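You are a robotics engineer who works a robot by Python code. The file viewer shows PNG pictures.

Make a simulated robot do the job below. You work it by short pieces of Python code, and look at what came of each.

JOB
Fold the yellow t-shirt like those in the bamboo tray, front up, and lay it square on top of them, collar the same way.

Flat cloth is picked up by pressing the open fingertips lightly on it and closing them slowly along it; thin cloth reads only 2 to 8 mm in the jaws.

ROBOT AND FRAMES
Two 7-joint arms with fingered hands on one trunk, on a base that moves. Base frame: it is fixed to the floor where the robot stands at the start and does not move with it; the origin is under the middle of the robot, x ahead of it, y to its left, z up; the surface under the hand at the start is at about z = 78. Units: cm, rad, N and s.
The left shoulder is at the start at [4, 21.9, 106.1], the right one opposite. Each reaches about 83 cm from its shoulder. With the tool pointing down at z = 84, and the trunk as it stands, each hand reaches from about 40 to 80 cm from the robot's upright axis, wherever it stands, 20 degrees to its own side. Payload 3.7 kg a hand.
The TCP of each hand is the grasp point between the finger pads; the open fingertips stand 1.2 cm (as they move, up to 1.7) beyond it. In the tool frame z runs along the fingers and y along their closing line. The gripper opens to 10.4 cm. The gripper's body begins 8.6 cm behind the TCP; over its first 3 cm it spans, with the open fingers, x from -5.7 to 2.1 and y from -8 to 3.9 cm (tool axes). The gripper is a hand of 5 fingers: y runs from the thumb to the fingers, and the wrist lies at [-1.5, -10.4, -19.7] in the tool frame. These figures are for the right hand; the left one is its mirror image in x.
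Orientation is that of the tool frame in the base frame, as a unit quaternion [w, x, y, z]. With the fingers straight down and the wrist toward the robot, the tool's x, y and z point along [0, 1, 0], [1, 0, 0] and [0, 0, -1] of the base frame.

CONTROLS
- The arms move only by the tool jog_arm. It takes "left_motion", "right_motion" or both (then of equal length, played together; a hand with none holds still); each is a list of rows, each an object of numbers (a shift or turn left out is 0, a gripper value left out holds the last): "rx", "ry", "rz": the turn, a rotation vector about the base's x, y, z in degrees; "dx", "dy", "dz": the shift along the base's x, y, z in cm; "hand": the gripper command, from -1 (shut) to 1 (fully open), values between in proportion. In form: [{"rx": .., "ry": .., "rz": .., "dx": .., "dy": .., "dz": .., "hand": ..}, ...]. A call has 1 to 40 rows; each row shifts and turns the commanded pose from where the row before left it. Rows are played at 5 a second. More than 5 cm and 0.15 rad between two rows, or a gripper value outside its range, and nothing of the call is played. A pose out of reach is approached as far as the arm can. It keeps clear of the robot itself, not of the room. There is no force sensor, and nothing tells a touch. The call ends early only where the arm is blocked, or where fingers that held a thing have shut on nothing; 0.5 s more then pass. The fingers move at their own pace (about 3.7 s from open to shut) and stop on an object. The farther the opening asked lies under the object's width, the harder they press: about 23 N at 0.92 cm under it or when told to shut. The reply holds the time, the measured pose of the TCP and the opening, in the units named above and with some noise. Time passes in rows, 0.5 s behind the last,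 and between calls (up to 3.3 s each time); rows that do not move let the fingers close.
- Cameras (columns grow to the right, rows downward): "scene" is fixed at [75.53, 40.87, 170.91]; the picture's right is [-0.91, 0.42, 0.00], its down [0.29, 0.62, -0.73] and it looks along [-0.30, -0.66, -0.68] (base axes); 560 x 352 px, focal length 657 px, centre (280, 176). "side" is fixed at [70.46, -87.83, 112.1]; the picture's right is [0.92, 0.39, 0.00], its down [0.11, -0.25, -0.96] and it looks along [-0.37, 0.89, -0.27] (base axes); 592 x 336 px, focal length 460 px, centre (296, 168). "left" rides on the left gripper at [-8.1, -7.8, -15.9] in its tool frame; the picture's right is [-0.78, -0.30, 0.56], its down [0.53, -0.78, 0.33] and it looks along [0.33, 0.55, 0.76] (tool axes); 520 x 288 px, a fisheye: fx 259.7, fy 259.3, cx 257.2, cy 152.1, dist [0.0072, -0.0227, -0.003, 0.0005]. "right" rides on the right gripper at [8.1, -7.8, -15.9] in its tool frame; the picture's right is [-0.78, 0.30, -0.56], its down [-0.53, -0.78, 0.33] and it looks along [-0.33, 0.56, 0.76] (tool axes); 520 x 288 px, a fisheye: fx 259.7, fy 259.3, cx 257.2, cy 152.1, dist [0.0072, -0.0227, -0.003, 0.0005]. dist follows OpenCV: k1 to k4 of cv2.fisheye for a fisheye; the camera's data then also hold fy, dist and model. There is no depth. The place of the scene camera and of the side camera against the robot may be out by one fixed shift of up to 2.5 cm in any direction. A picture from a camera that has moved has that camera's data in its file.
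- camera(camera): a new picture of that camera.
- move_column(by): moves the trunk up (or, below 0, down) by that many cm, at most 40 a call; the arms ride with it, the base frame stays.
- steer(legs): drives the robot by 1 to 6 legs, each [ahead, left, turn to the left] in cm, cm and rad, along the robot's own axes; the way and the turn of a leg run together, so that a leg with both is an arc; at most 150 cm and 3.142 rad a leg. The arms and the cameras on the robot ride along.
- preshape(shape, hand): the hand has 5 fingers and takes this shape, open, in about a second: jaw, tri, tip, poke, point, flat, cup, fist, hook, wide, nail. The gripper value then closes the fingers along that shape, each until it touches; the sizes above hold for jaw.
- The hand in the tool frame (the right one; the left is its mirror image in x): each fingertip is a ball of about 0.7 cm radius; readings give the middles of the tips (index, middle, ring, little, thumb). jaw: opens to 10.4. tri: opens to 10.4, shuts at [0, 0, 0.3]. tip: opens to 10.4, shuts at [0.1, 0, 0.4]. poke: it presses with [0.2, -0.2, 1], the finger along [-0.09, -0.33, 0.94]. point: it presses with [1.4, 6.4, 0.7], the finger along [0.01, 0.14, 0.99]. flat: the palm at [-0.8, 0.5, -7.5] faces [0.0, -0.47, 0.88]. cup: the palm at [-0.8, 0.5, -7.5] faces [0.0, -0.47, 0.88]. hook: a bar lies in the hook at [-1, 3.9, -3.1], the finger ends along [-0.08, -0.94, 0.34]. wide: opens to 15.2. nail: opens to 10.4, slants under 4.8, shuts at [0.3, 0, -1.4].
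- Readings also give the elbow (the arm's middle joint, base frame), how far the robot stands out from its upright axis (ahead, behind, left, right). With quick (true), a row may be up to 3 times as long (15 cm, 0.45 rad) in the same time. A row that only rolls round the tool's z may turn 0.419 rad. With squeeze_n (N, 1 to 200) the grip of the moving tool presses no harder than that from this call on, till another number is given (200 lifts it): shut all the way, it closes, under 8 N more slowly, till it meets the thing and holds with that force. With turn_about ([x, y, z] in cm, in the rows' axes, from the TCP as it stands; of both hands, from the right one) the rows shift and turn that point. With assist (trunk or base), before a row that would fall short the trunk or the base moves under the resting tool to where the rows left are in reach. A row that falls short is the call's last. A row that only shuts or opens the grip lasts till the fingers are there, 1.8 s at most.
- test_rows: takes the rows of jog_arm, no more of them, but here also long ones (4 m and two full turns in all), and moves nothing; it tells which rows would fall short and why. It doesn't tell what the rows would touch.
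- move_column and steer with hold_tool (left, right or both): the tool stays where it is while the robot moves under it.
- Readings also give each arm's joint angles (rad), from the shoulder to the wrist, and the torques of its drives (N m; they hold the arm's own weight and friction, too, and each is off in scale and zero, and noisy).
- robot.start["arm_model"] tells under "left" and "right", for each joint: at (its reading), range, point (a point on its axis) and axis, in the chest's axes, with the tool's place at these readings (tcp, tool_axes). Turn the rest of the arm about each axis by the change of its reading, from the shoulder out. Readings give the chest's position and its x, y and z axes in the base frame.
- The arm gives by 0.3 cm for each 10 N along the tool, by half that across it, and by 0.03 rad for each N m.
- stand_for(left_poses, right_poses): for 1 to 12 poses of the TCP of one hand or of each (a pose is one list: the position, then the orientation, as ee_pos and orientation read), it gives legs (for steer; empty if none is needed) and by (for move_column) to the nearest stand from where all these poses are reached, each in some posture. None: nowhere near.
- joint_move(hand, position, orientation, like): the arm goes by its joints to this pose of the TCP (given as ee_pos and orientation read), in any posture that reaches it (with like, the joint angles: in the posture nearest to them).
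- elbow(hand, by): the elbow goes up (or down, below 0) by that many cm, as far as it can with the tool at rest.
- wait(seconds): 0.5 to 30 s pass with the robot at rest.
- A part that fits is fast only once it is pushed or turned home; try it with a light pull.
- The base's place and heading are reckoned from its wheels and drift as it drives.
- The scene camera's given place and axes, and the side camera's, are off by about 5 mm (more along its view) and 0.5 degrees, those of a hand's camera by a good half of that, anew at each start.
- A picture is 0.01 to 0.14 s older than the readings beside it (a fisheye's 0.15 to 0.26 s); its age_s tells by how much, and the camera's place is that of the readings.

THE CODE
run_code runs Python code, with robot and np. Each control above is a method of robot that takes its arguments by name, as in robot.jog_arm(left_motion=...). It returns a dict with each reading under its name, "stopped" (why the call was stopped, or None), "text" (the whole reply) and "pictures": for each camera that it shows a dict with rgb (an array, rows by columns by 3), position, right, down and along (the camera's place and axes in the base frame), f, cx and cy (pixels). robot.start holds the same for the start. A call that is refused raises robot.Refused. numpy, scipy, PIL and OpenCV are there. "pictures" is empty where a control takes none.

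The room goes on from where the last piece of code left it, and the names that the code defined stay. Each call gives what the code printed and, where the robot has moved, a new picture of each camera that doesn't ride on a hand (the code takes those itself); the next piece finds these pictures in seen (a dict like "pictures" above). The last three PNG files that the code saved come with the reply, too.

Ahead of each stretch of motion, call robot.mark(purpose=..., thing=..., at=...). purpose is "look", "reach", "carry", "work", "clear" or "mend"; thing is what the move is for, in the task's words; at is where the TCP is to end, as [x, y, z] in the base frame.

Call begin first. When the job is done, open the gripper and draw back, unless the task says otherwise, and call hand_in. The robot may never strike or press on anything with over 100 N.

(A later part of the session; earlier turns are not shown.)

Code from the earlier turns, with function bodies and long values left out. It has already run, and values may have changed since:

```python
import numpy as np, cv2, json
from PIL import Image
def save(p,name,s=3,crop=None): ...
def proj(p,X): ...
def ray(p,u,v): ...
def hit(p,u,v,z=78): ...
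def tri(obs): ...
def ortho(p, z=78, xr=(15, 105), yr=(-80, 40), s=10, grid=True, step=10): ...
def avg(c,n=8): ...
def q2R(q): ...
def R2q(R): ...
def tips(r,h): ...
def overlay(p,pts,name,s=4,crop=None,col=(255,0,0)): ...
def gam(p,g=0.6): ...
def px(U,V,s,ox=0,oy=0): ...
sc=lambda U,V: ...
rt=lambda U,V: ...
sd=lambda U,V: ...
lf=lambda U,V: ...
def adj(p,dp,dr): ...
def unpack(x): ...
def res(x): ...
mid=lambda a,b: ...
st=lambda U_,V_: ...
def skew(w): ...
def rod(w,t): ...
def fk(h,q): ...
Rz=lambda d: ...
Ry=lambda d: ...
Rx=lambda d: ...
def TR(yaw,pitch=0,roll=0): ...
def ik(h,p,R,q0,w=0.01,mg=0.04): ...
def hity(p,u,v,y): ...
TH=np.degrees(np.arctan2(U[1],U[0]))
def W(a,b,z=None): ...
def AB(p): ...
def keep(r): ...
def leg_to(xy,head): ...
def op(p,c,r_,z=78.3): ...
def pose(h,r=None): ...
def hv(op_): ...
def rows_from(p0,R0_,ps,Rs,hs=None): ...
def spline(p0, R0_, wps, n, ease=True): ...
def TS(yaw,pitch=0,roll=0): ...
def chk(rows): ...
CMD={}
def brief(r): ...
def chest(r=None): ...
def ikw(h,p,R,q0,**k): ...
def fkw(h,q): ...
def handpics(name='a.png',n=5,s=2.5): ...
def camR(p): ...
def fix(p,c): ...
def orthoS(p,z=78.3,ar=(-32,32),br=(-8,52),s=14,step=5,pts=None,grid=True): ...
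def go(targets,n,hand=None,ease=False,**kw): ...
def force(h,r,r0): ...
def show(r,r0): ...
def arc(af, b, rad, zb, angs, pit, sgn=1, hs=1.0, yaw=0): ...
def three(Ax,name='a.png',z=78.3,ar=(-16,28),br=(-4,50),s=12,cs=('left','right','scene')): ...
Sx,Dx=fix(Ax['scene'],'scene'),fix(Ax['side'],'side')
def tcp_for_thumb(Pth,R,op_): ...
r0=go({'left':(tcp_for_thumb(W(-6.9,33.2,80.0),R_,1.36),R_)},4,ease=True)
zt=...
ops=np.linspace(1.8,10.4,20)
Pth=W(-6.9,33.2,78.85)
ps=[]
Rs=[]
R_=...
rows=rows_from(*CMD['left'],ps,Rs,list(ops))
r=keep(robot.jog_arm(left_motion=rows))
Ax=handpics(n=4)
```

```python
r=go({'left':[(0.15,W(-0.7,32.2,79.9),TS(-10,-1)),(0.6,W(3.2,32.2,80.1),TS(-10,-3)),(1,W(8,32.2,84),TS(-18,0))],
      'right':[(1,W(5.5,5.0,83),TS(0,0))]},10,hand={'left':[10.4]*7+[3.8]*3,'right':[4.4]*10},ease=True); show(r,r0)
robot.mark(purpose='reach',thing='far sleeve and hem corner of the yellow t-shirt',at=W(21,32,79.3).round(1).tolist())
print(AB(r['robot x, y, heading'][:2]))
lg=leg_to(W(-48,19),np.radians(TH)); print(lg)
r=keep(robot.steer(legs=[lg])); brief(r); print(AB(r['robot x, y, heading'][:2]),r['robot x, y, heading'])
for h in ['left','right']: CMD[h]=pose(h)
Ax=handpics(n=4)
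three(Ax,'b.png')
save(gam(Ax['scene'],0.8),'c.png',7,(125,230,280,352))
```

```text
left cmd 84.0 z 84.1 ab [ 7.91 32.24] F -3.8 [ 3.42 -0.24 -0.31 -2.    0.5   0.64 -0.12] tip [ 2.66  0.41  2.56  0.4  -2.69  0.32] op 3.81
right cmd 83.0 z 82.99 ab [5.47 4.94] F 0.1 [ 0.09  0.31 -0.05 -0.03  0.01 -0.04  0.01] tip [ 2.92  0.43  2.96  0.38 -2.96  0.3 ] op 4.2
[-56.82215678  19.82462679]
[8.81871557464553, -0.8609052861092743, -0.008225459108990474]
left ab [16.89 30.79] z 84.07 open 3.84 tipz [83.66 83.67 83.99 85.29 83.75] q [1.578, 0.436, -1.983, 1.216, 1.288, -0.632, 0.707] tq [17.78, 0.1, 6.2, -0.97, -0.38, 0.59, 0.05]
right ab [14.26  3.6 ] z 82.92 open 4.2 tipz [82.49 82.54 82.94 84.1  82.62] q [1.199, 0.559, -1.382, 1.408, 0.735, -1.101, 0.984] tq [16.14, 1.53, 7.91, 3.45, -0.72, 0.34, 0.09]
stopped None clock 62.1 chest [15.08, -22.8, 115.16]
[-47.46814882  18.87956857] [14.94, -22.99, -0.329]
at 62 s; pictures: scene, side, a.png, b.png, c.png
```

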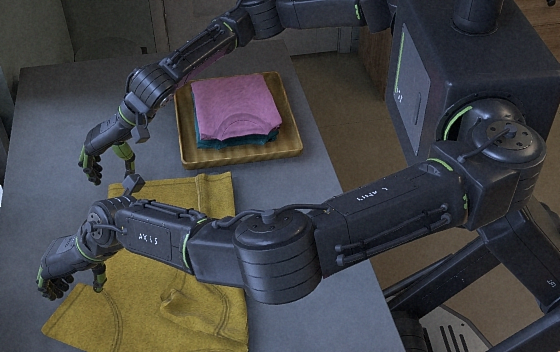

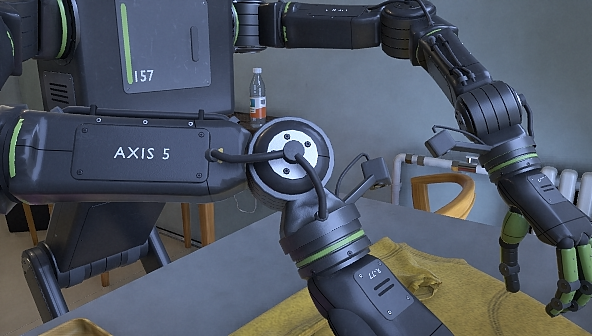

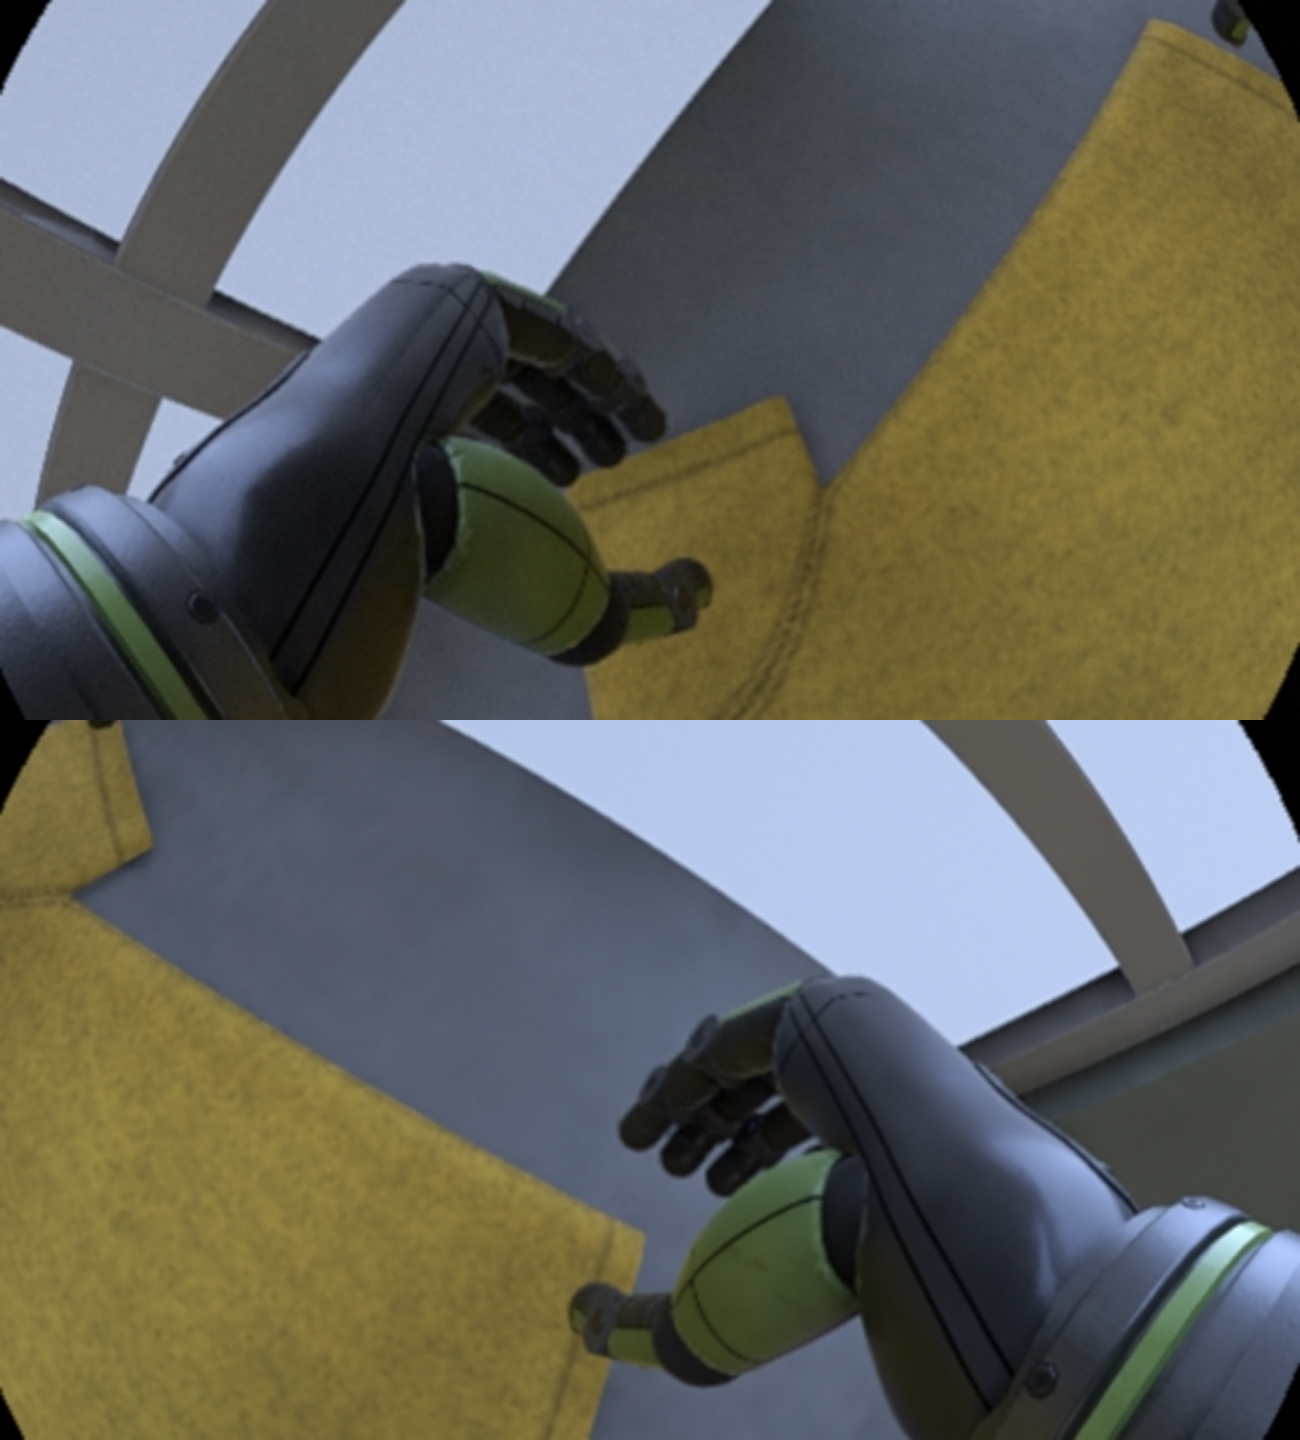

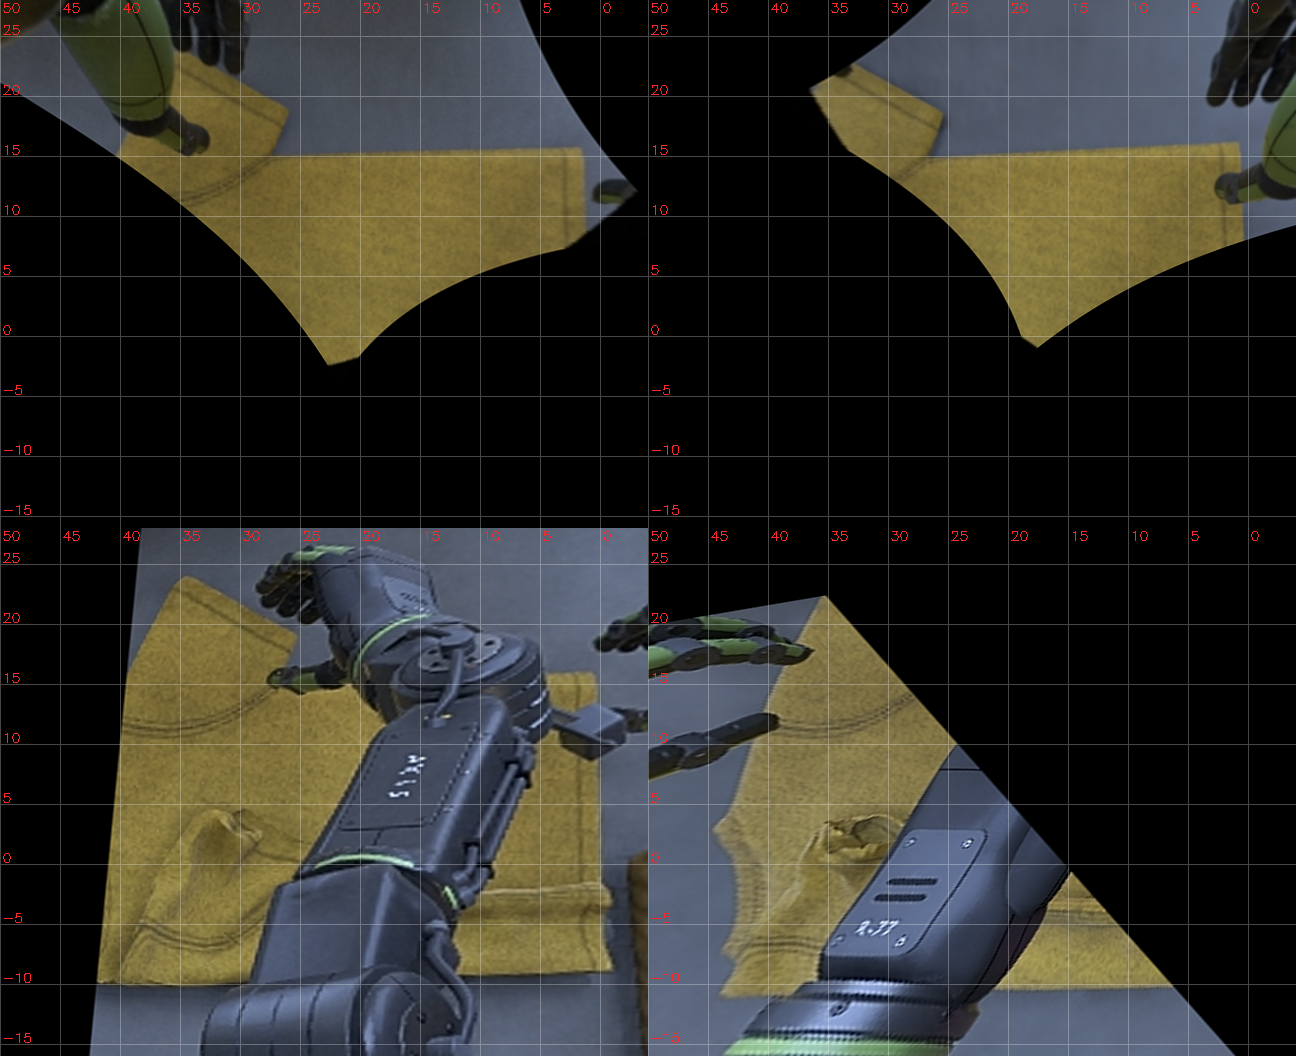

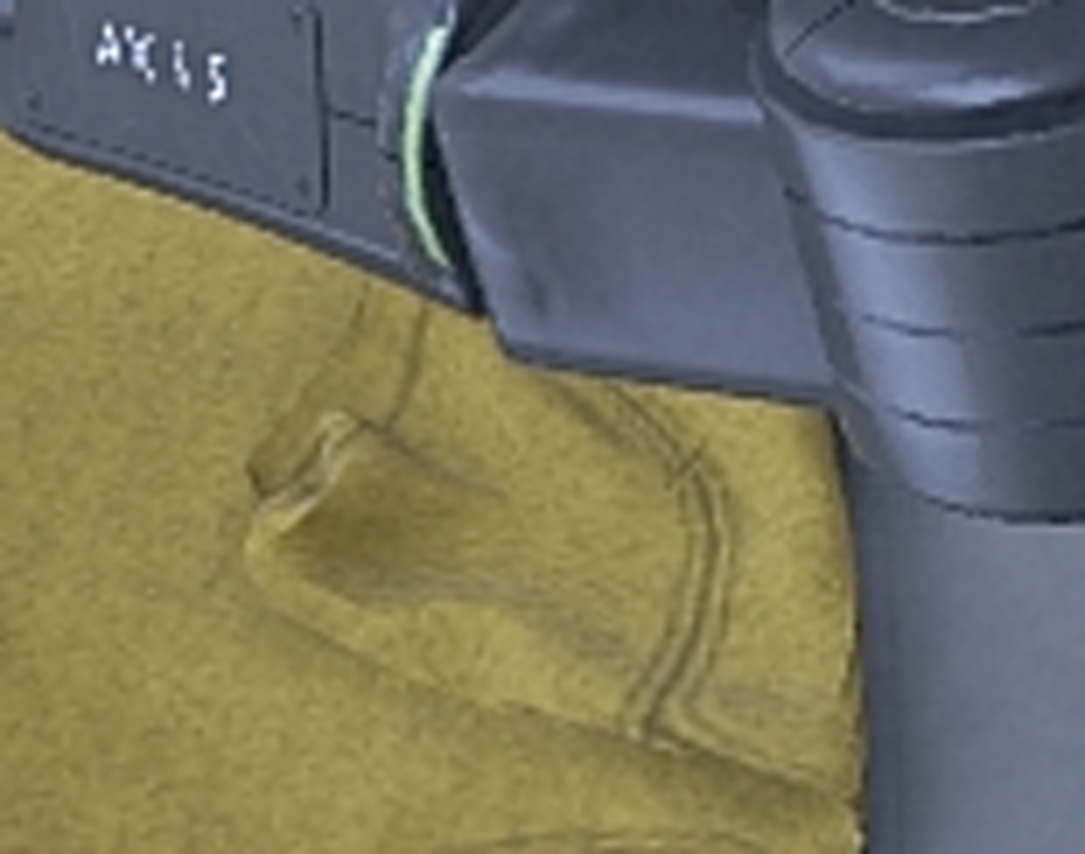

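```python
def plan_rows(targets,n,ease=False):
    m={}
    for h,t in targets.items():
        p0,R_=CMD[h]; ps,Rs=spline(p0,R_,t,n,ease); m[h+'_motion']=rows_from(p0,R_,ps,Rs)
    return m
tt={'left':[(0.15,W(20.7,33,79.2),TS(-29)),(0.45,W(7,33.5,90.5),TS(-8,15)),(0.75,W(-5,33.5,81),TS(15,38)),(1,W(-13,33,80.3),TS(10,10))],
    'right':[(0.15,W(14.1,5.2,78.8),TS(0)),(0.45,W(7.5,5,83.5),TS(0,15)),(0.75,W(3,5,80.6),TS(0,38)),(1,W(-5,5,80.3),TS(0,10))]}
print(robot.test_rows(**plan_rows(tt,30))['text'])
G={'left':(20.7,33.0,-29),'right':(14.1,5.2,0)}
r0=go({h:[(0.6,W(G[h][0]-0.3,G[h][1],81.8),TS(G[h][2]*0.95)),(1,W(G[h][0],G[h][1],80.1),TS(G[h][2]))] for h in G},6,hand={'left':3.6,'right':3.6},ease=True,squeeze_n=10); show(r0,r0)
Ax=handpics(n=3)
a=orthoS(gam(fix(Ax['left'],'left'),.8),ar=(6,28),br=(20,44),s=28,pts=tips(r0,'left'))
b=orthoS(gam(fix(Ax['right'],'right'),.8),z=78.1,ar=(6,28),br=(-6,18),s=28,pts=tips(r0,'right'))
Image.fromarray(np.hstack([a,b])).save('b.png')
```

```text
every row is in reach
left fingertips at the last pose, as now bent (base frame): [[54.6, -21.7, 80.4], [54.9, -20.0, 80.4], [55.2, -18.4, 80.8], [55.3, -16.9, 82.0], [49.6, -20.3, 79.6]]
right fingertips at the last pose, as now bent (base frame): [[53.6, -50.2, 80.5], [53.1, -51.8, 80.5], [52.4, -53.4, 80.9], [52.0, -54.8, 82.1], [47.9, -48.9, 79.6]]
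left cmd 80.1 z 80.16 ab [20.76 33.01] F 0.0 [0. 0. 0. 0. 0. 0. 0.] tip [ 2.44  0.44  2.5   0.45 -2.62  0.4 ] op 3.64
right cmd 80.1 z 80.1 ab [14.04  5.23] F 0.0 [0. 0. 0. 0. 0. 0. 0.] tip [ 2.51  0.37  2.49  0.41 -2.59  0.31] op 3.56
at 64 s; pictures: scene, side, a.png, b.png
```

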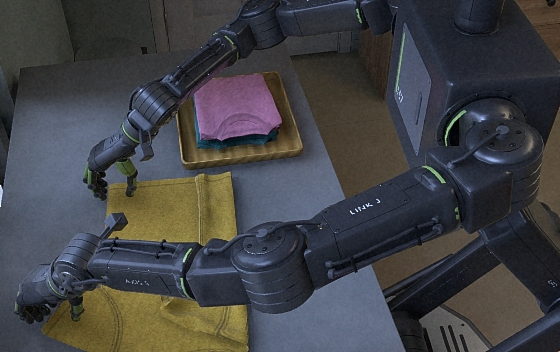

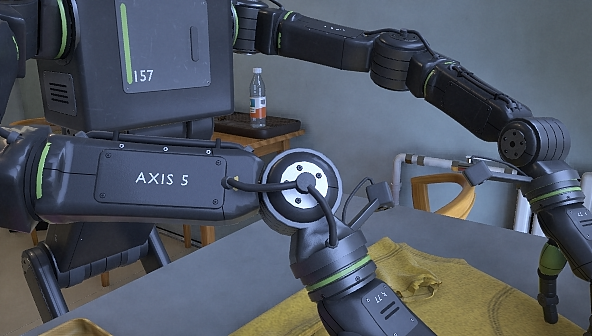

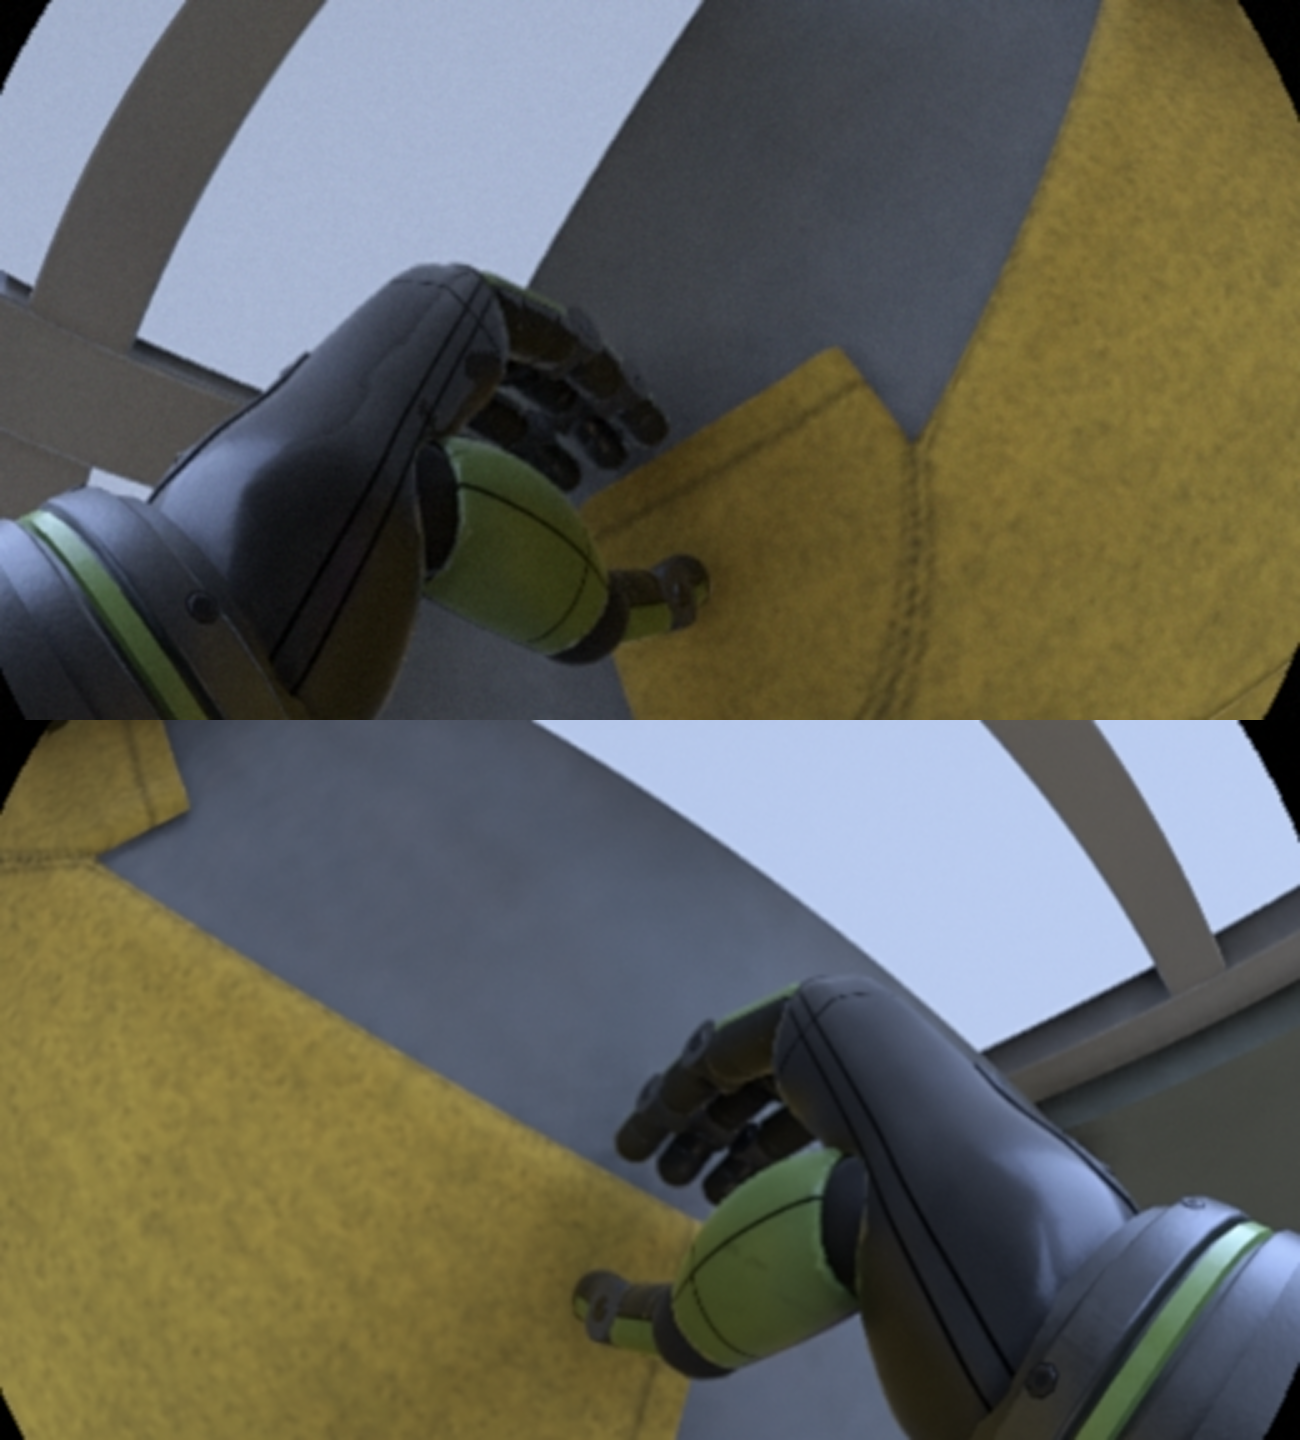

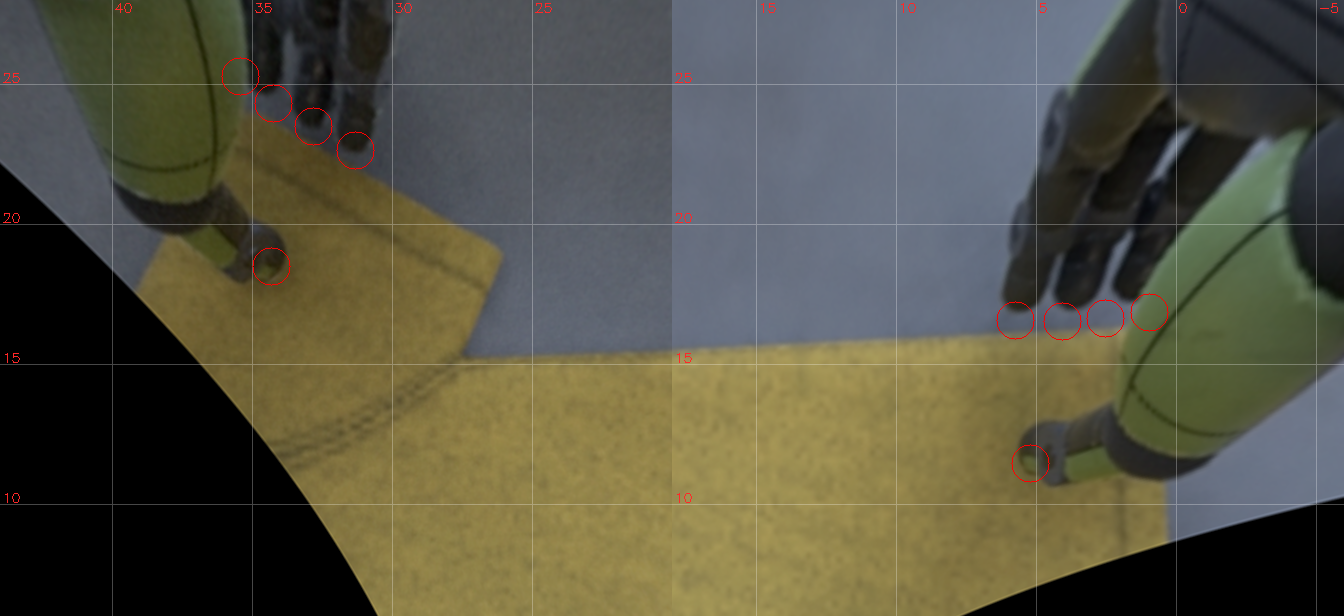

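```python
G={'left':(20.7,32.5,-29),'right':(14.6,5.0,0)}
Z={'left':79.35,'right':79.05}
r=go({h:(W(G[h][0],G[h][1],Z[h]),TS(G[h][2])) for h in G},2); show(r,r0)
for i in range(3):
    low=[h for h in G if force(h,r,r0)[0]<2.5]
    if not low: break
    for h in low: Z[h]-=0.25
    r=go({h:(W(G[h][0],G[h][1],Z[h]),TS(G[h][2])) for h in low},1); show(r,r0)
```

```text
left cmd 79.35 z 79.38 ab [20.71 32.55] F -0.7 [ 0.92  0.72 -0.56  0.73 -0.09  0.15  0.05] tip [ 2.44  0.44  2.5   0.45 -2.62  0.4 ] op 3.64
right cmd 79.05 z 79.1 ab [14.64  4.99] F 0.2 [-0.49 -0.62 -0.29  0.27 -0.08  0.    0.04] tip [ 2.51  0.37  2.49  0.41 -2.59  0.31] op 3.56
left cmd 79.1 z 79.22 ab [20.71 32.51] F -0.5 [ 0.47  0.76 -0.44  0.09 -0.14  0.16  0.11] tip [ 2.44  0.44  2.5   0.45 -2.62  0.4 ] op 3.65
right cmd 78.8 z 78.96 ab [14.59  5.04] F 2.3 [-1.17 -0.9  -0.8  -0.53  0.25 -0.08 -0.07] tip [ 2.51  0.37  2.49  0.41 -2.59  0.31] op 3.56
left cmd 78.85 z 79.2 ab [20.74 32.51] F 2.7 [-2.13 -0.06 -0.82 -0.31  0.   -0.22 -0.01] tip [ 2.44  0.44  2.5   0.45 -2.62  0.4 ] op 3.67
right cmd 78.55 z 78.92 ab [14.59  5.07] F 4.5 [-2.47 -0.89 -1.78 -0.89  0.37 -0.14 -0.08] tip [ 2.51  0.37  2.49  0.41 -2.59  0.31] op 3.58
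at 67 s; pictures: scene, side
```

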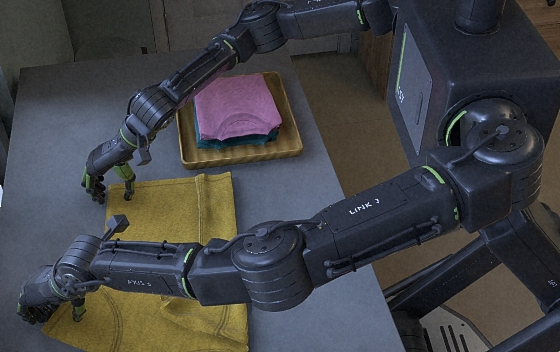

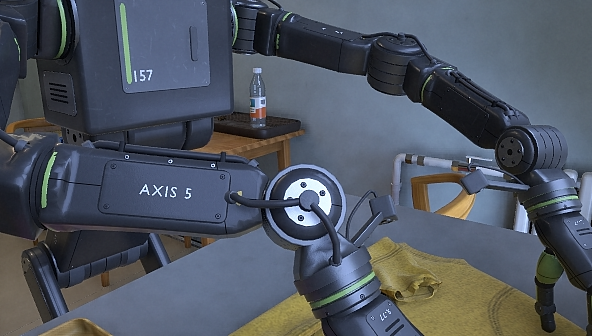

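```python
robot.mark(purpose='work',thing='pinch and fold the far side of the yellow t-shirt',at=W(-5,33.5,81).round(1).tolist())
r=go({'left':[(0.75,W(19.4,33.2,78.85),TS(-29)),(1,W(19.3,33.3,78.9),TS(-29))]},11,hand=[3.2,2.8,2.4,2.0,1.6,1.2,0,0,0,0,0],squeeze_n=10); show(r,r0)
print(r['left_fingertips'])
Ax=handpics(n=3)
save(gam(Ax['scene'],0.8),'b.png',7,(0,240,160,352))
```

```text
left cmd 78.9 z 78.99 ab [19.29 33.29] F 0.8 [-1.12 -0.37  0.15  0.3  -0.1  -0.04  0.02] tip [ 0.97  0.34  1.01  0.29 -0.48  0.09] op 0.98
right cmd 78.55 z 78.86 ab [14.63  5.05] F 3.1 [-2.57 -0.48 -1.47 -0.36  0.15  0.06  0.05] tip [ 2.51  0.37  2.49  0.41 -2.55  0.2 ] op 3.77
[[-0.62, 0.97, 0.34], [1.16, 1.01, 0.29], [2.83, 0.67, 0.11], [4.25, 0.8, -1.24], [-0.06, -0.48, 0.09]]
at 70 s; pictures: scene, side, a.png, b.png
```

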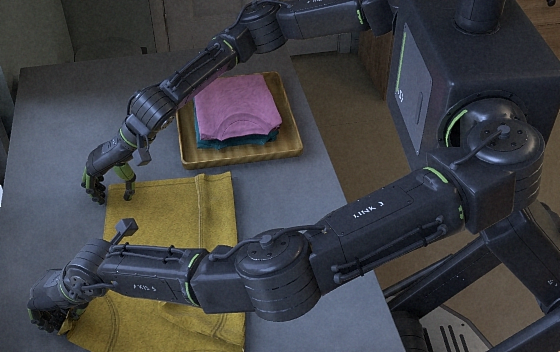

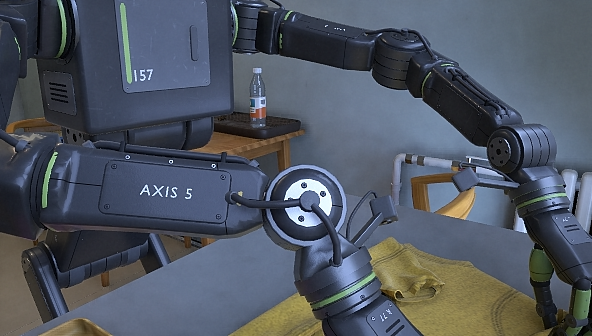

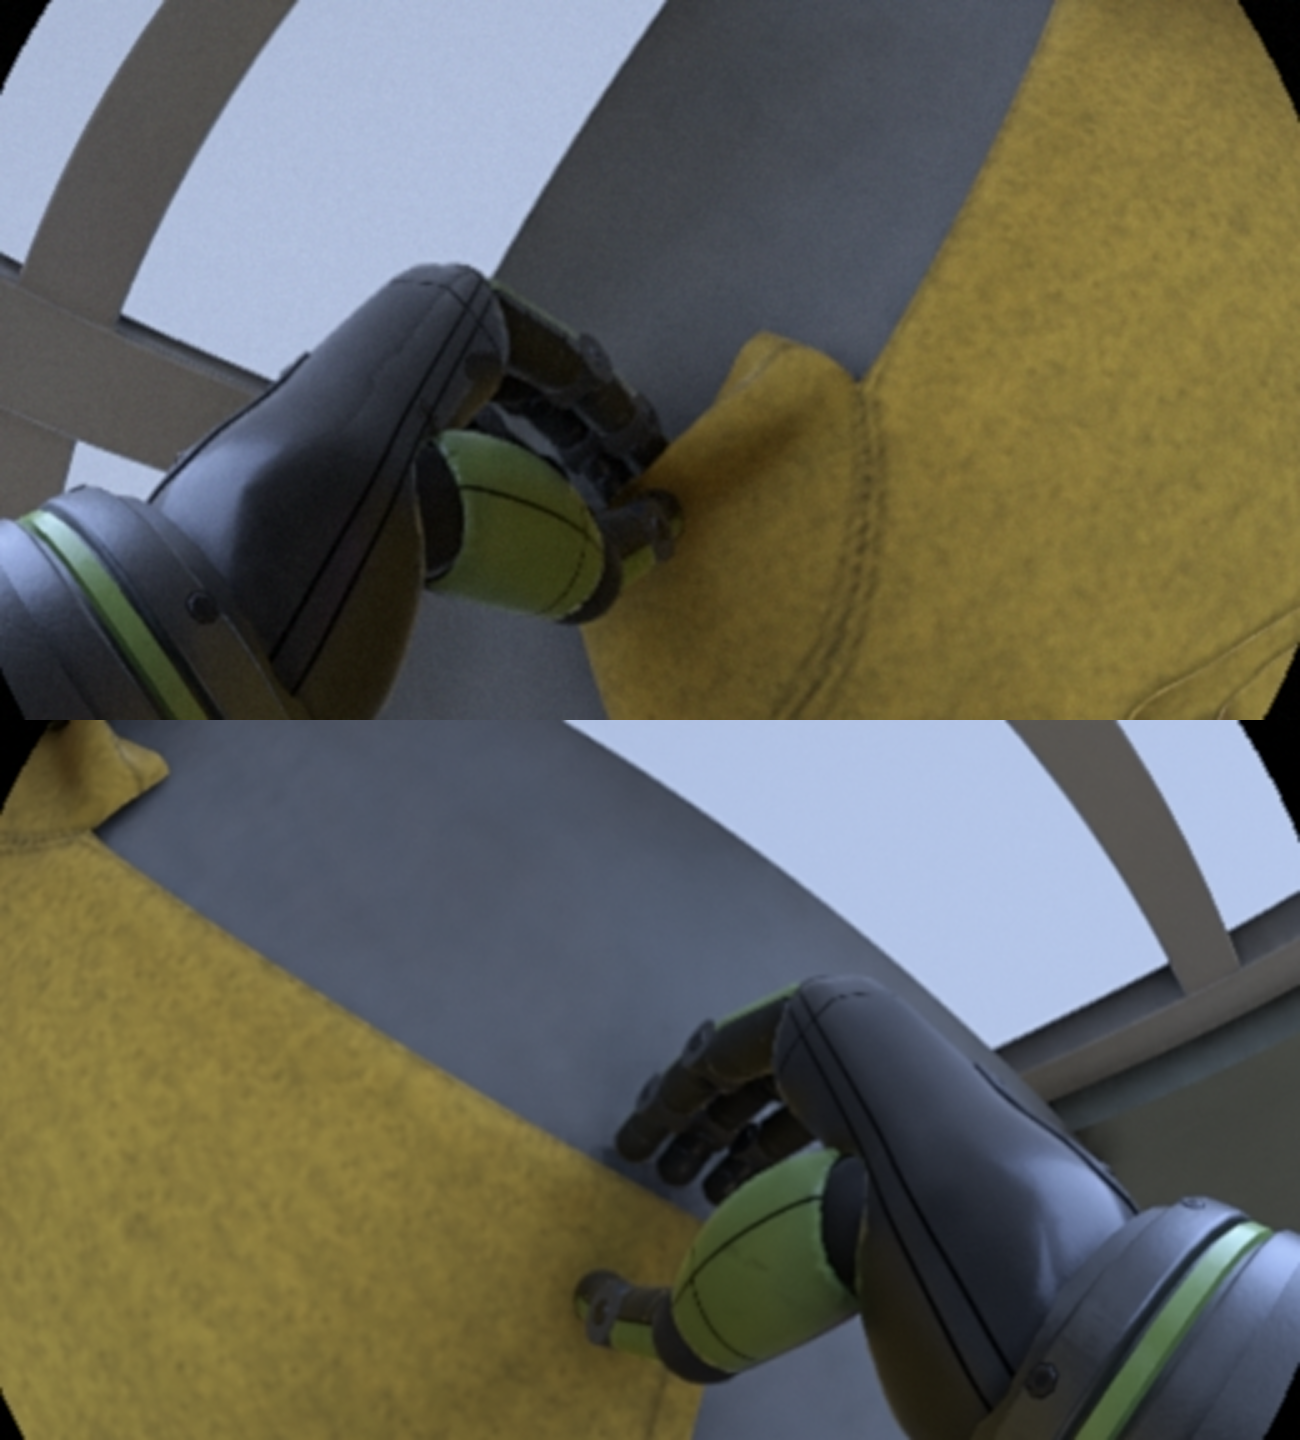

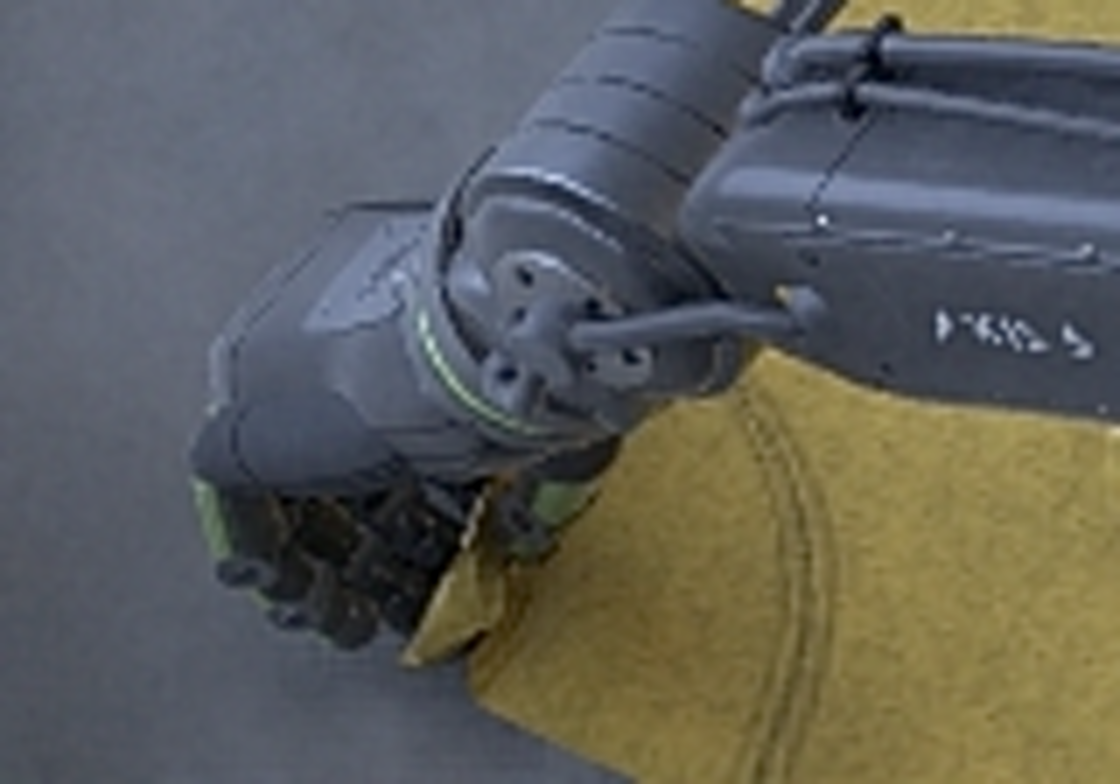

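```python
r=go({'left':[(0.35,W(18.9,33.3,82.0),TS(-28,2)),(0.7,W(17.2,33.2,85.6),TS(-24,6)),(1,W(14.2,33.1,88.3),TS(-18,10))]},8,ease=True); show(r,r0)
if not r['stopped']:
    r=go({'right':[(0.75,W(13.1,5.0,78.6),TS(0)),(1,W(13.0,5.0,78.65),TS(0))]},11,hand=[3.2,2.8,2.4,2.0,1.6,1.2,0,0,0,0,0],squeeze_n=10); show(r,r0)
print(r['left_fingertips'],r['right_fingertips'])
Ax=handpics(n=3)
three(Ax,'b.png')
```

```text
left cmd 88.3 z 88.52 ab [14.17 33.15] F -0.9 [-1.94  0.44  2.04  0.31 -0.5  -0.32  0.04] tip [ 0.97  0.34  1.01  0.29 -0.38 -0.03] op 0.94
right cmd 78.55 z 78.88 ab [14.63  5.05] F 5.1 [-3.23 -0.25 -2.01 -0.39  0.3  -0.24 -0.03] tip [ 2.51  0.37  2.49  0.41 -2.55  0.23] op 3.74
left cmd 88.3 z 88.47 ab [14.22 33.17] F -1.0 [-2.41 -0.29  2.17 -0.27 -0.52 -0.23  0.03] tip [ 0.97  0.34  1.01  0.29 -0.38 -0.03] op 0.94
right cmd 78.65 z 78.74 ab [12.97  5.03] F 2.2 [-1.26  0.58 -0.59 -0.25  0.12 -0.23 -0.07] tip [ 1.08  0.35  1.1   0.27 -0.44  0.06] op 1.04
[[-0.62, 0.97, 0.34], [1.16, 1.01, 0.29], [2.83, 0.67, 0.11], [4.25, 0.8, -1.24], [-0.1, -0.38, -0.03]] [[0.64, 1.08, 0.35], [-1.12, 1.1, 0.27], [-2.88, 0.81, -0.05], [-4.31, 0.95, -1.18], [0.09, -0.44, 0.06]]
at 75 s; pictures: scene, side, a.png, b.png
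```

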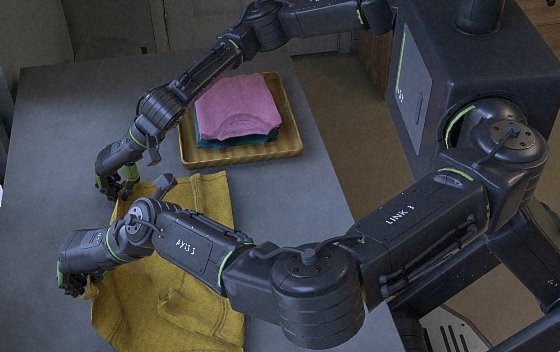

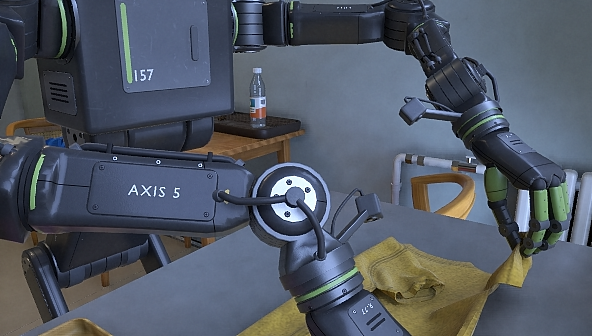

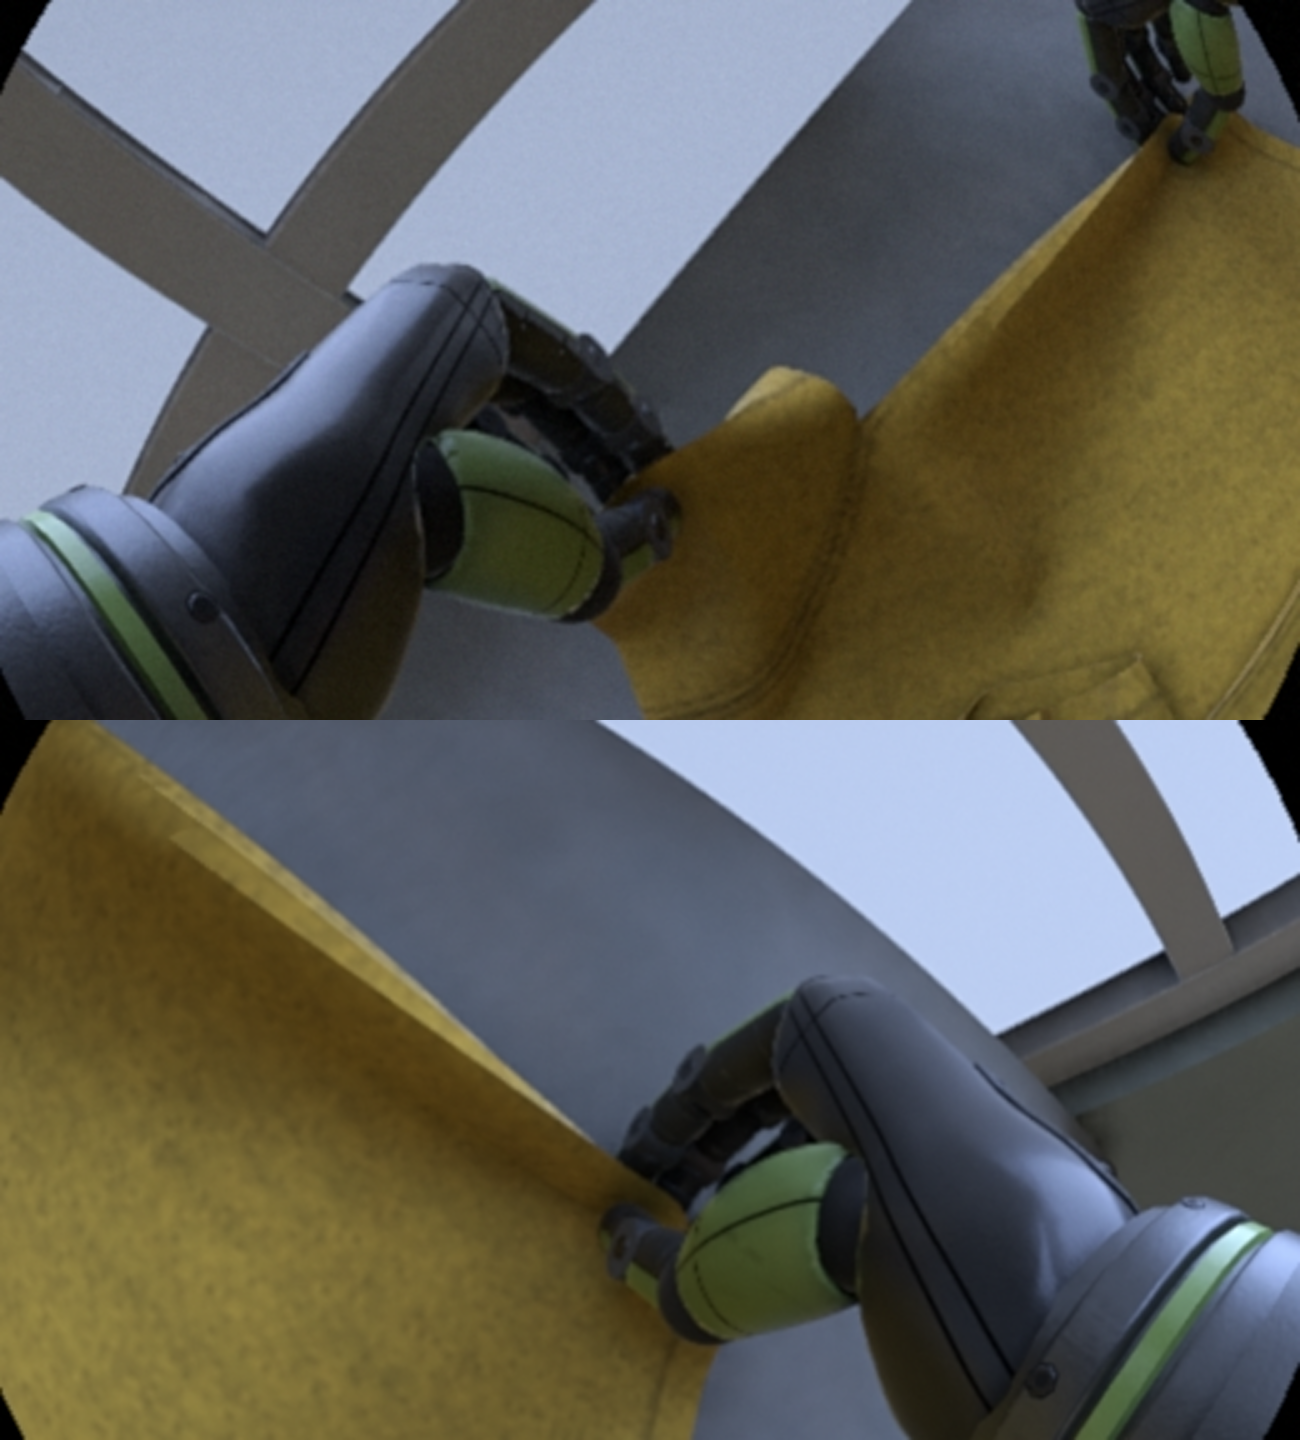

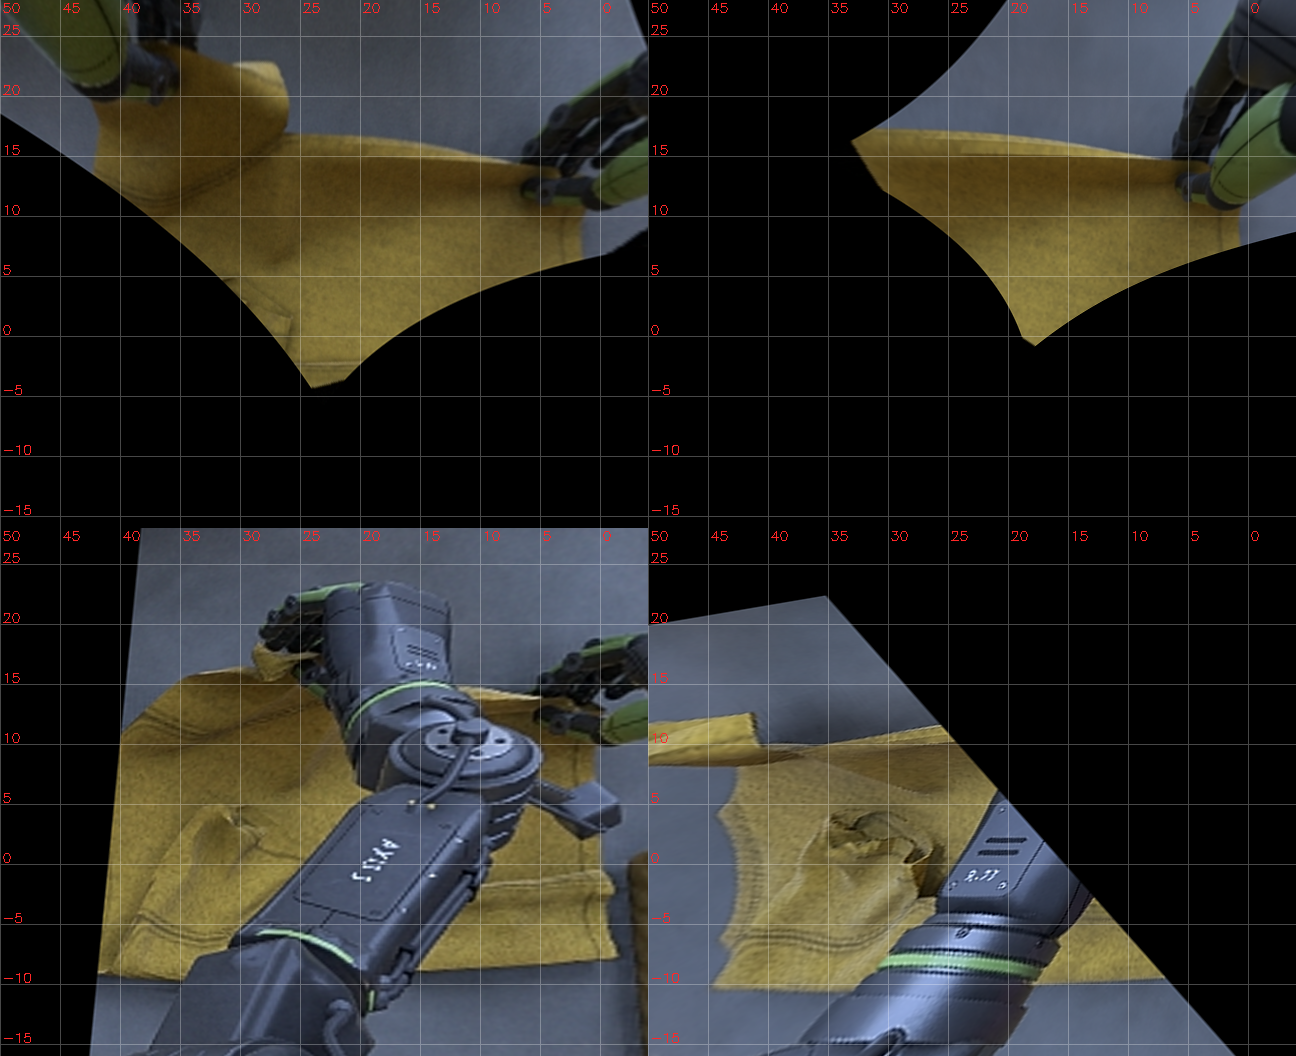

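```python
r=go({'right':[(0.2,W(12.3,4.9,80.9),TS(0,6)),(0.42,W(9.4,4.8,82.7),TS(0,17)),(0.7,W(6.6,4.8,82.3),TS(0,30)),(1,W(5.0,4.8,80.8),TS(0,40))],
      'left':[(0.15,W(12.0,33.1,89.6),TS(-14,13)),(0.35,W(7.5,33.2,90.4),TS(-6,20)),(0.6,W(1.0,33.3,88.4),TS(5,30)),(0.82,W(-3.0,33.4,84.6),TS(12,37)),(1,W(-4.1,33.4,82.0),TS(16,40))]},18,ease=True); show(r,r0)
print(r['left_fingertips'],r['right_fingertips'])
Ax=handpics(n=3)
three(Ax,'b.png',ar=(-16,20),s=13)
save(Ax['side'],'c.png',3,(130,100,592,336))
```

```text
left cmd 82.0 z 82.08 ab [-4.01 33.47] F -4.1 [-8.02  1.43  0.01  3.71 -1.   -1.15  0.  ] tip [ 0.97  0.34  1.01  0.29 -0.35  0.04] op 0.94
right cmd 80.8 z 80.89 ab [4.93 4.83] F -0.6 [-5.38  2.15 -0.87  1.53 -0.47 -0.75 -0.03] tip [ 0.98  0.4   0.78  0.21 -0.41  0.08] op 0.57
[[-0.62, 0.97, 0.34], [1.16, 1.01, 0.29], [2.83, 0.67, 0.11], [4.25, 0.8, -1.24], [0.1, -0.35, 0.04]] [[0.63, 0.98, 0.4], [-1.1, 0.78, 0.21], [-2.8, 0.51, -0.06], [-4.23, 0.77, -1.21], [0.14, -0.41, 0.08]]
at 82 s; pictures: scene, side, a.png, b.png, c.png
```

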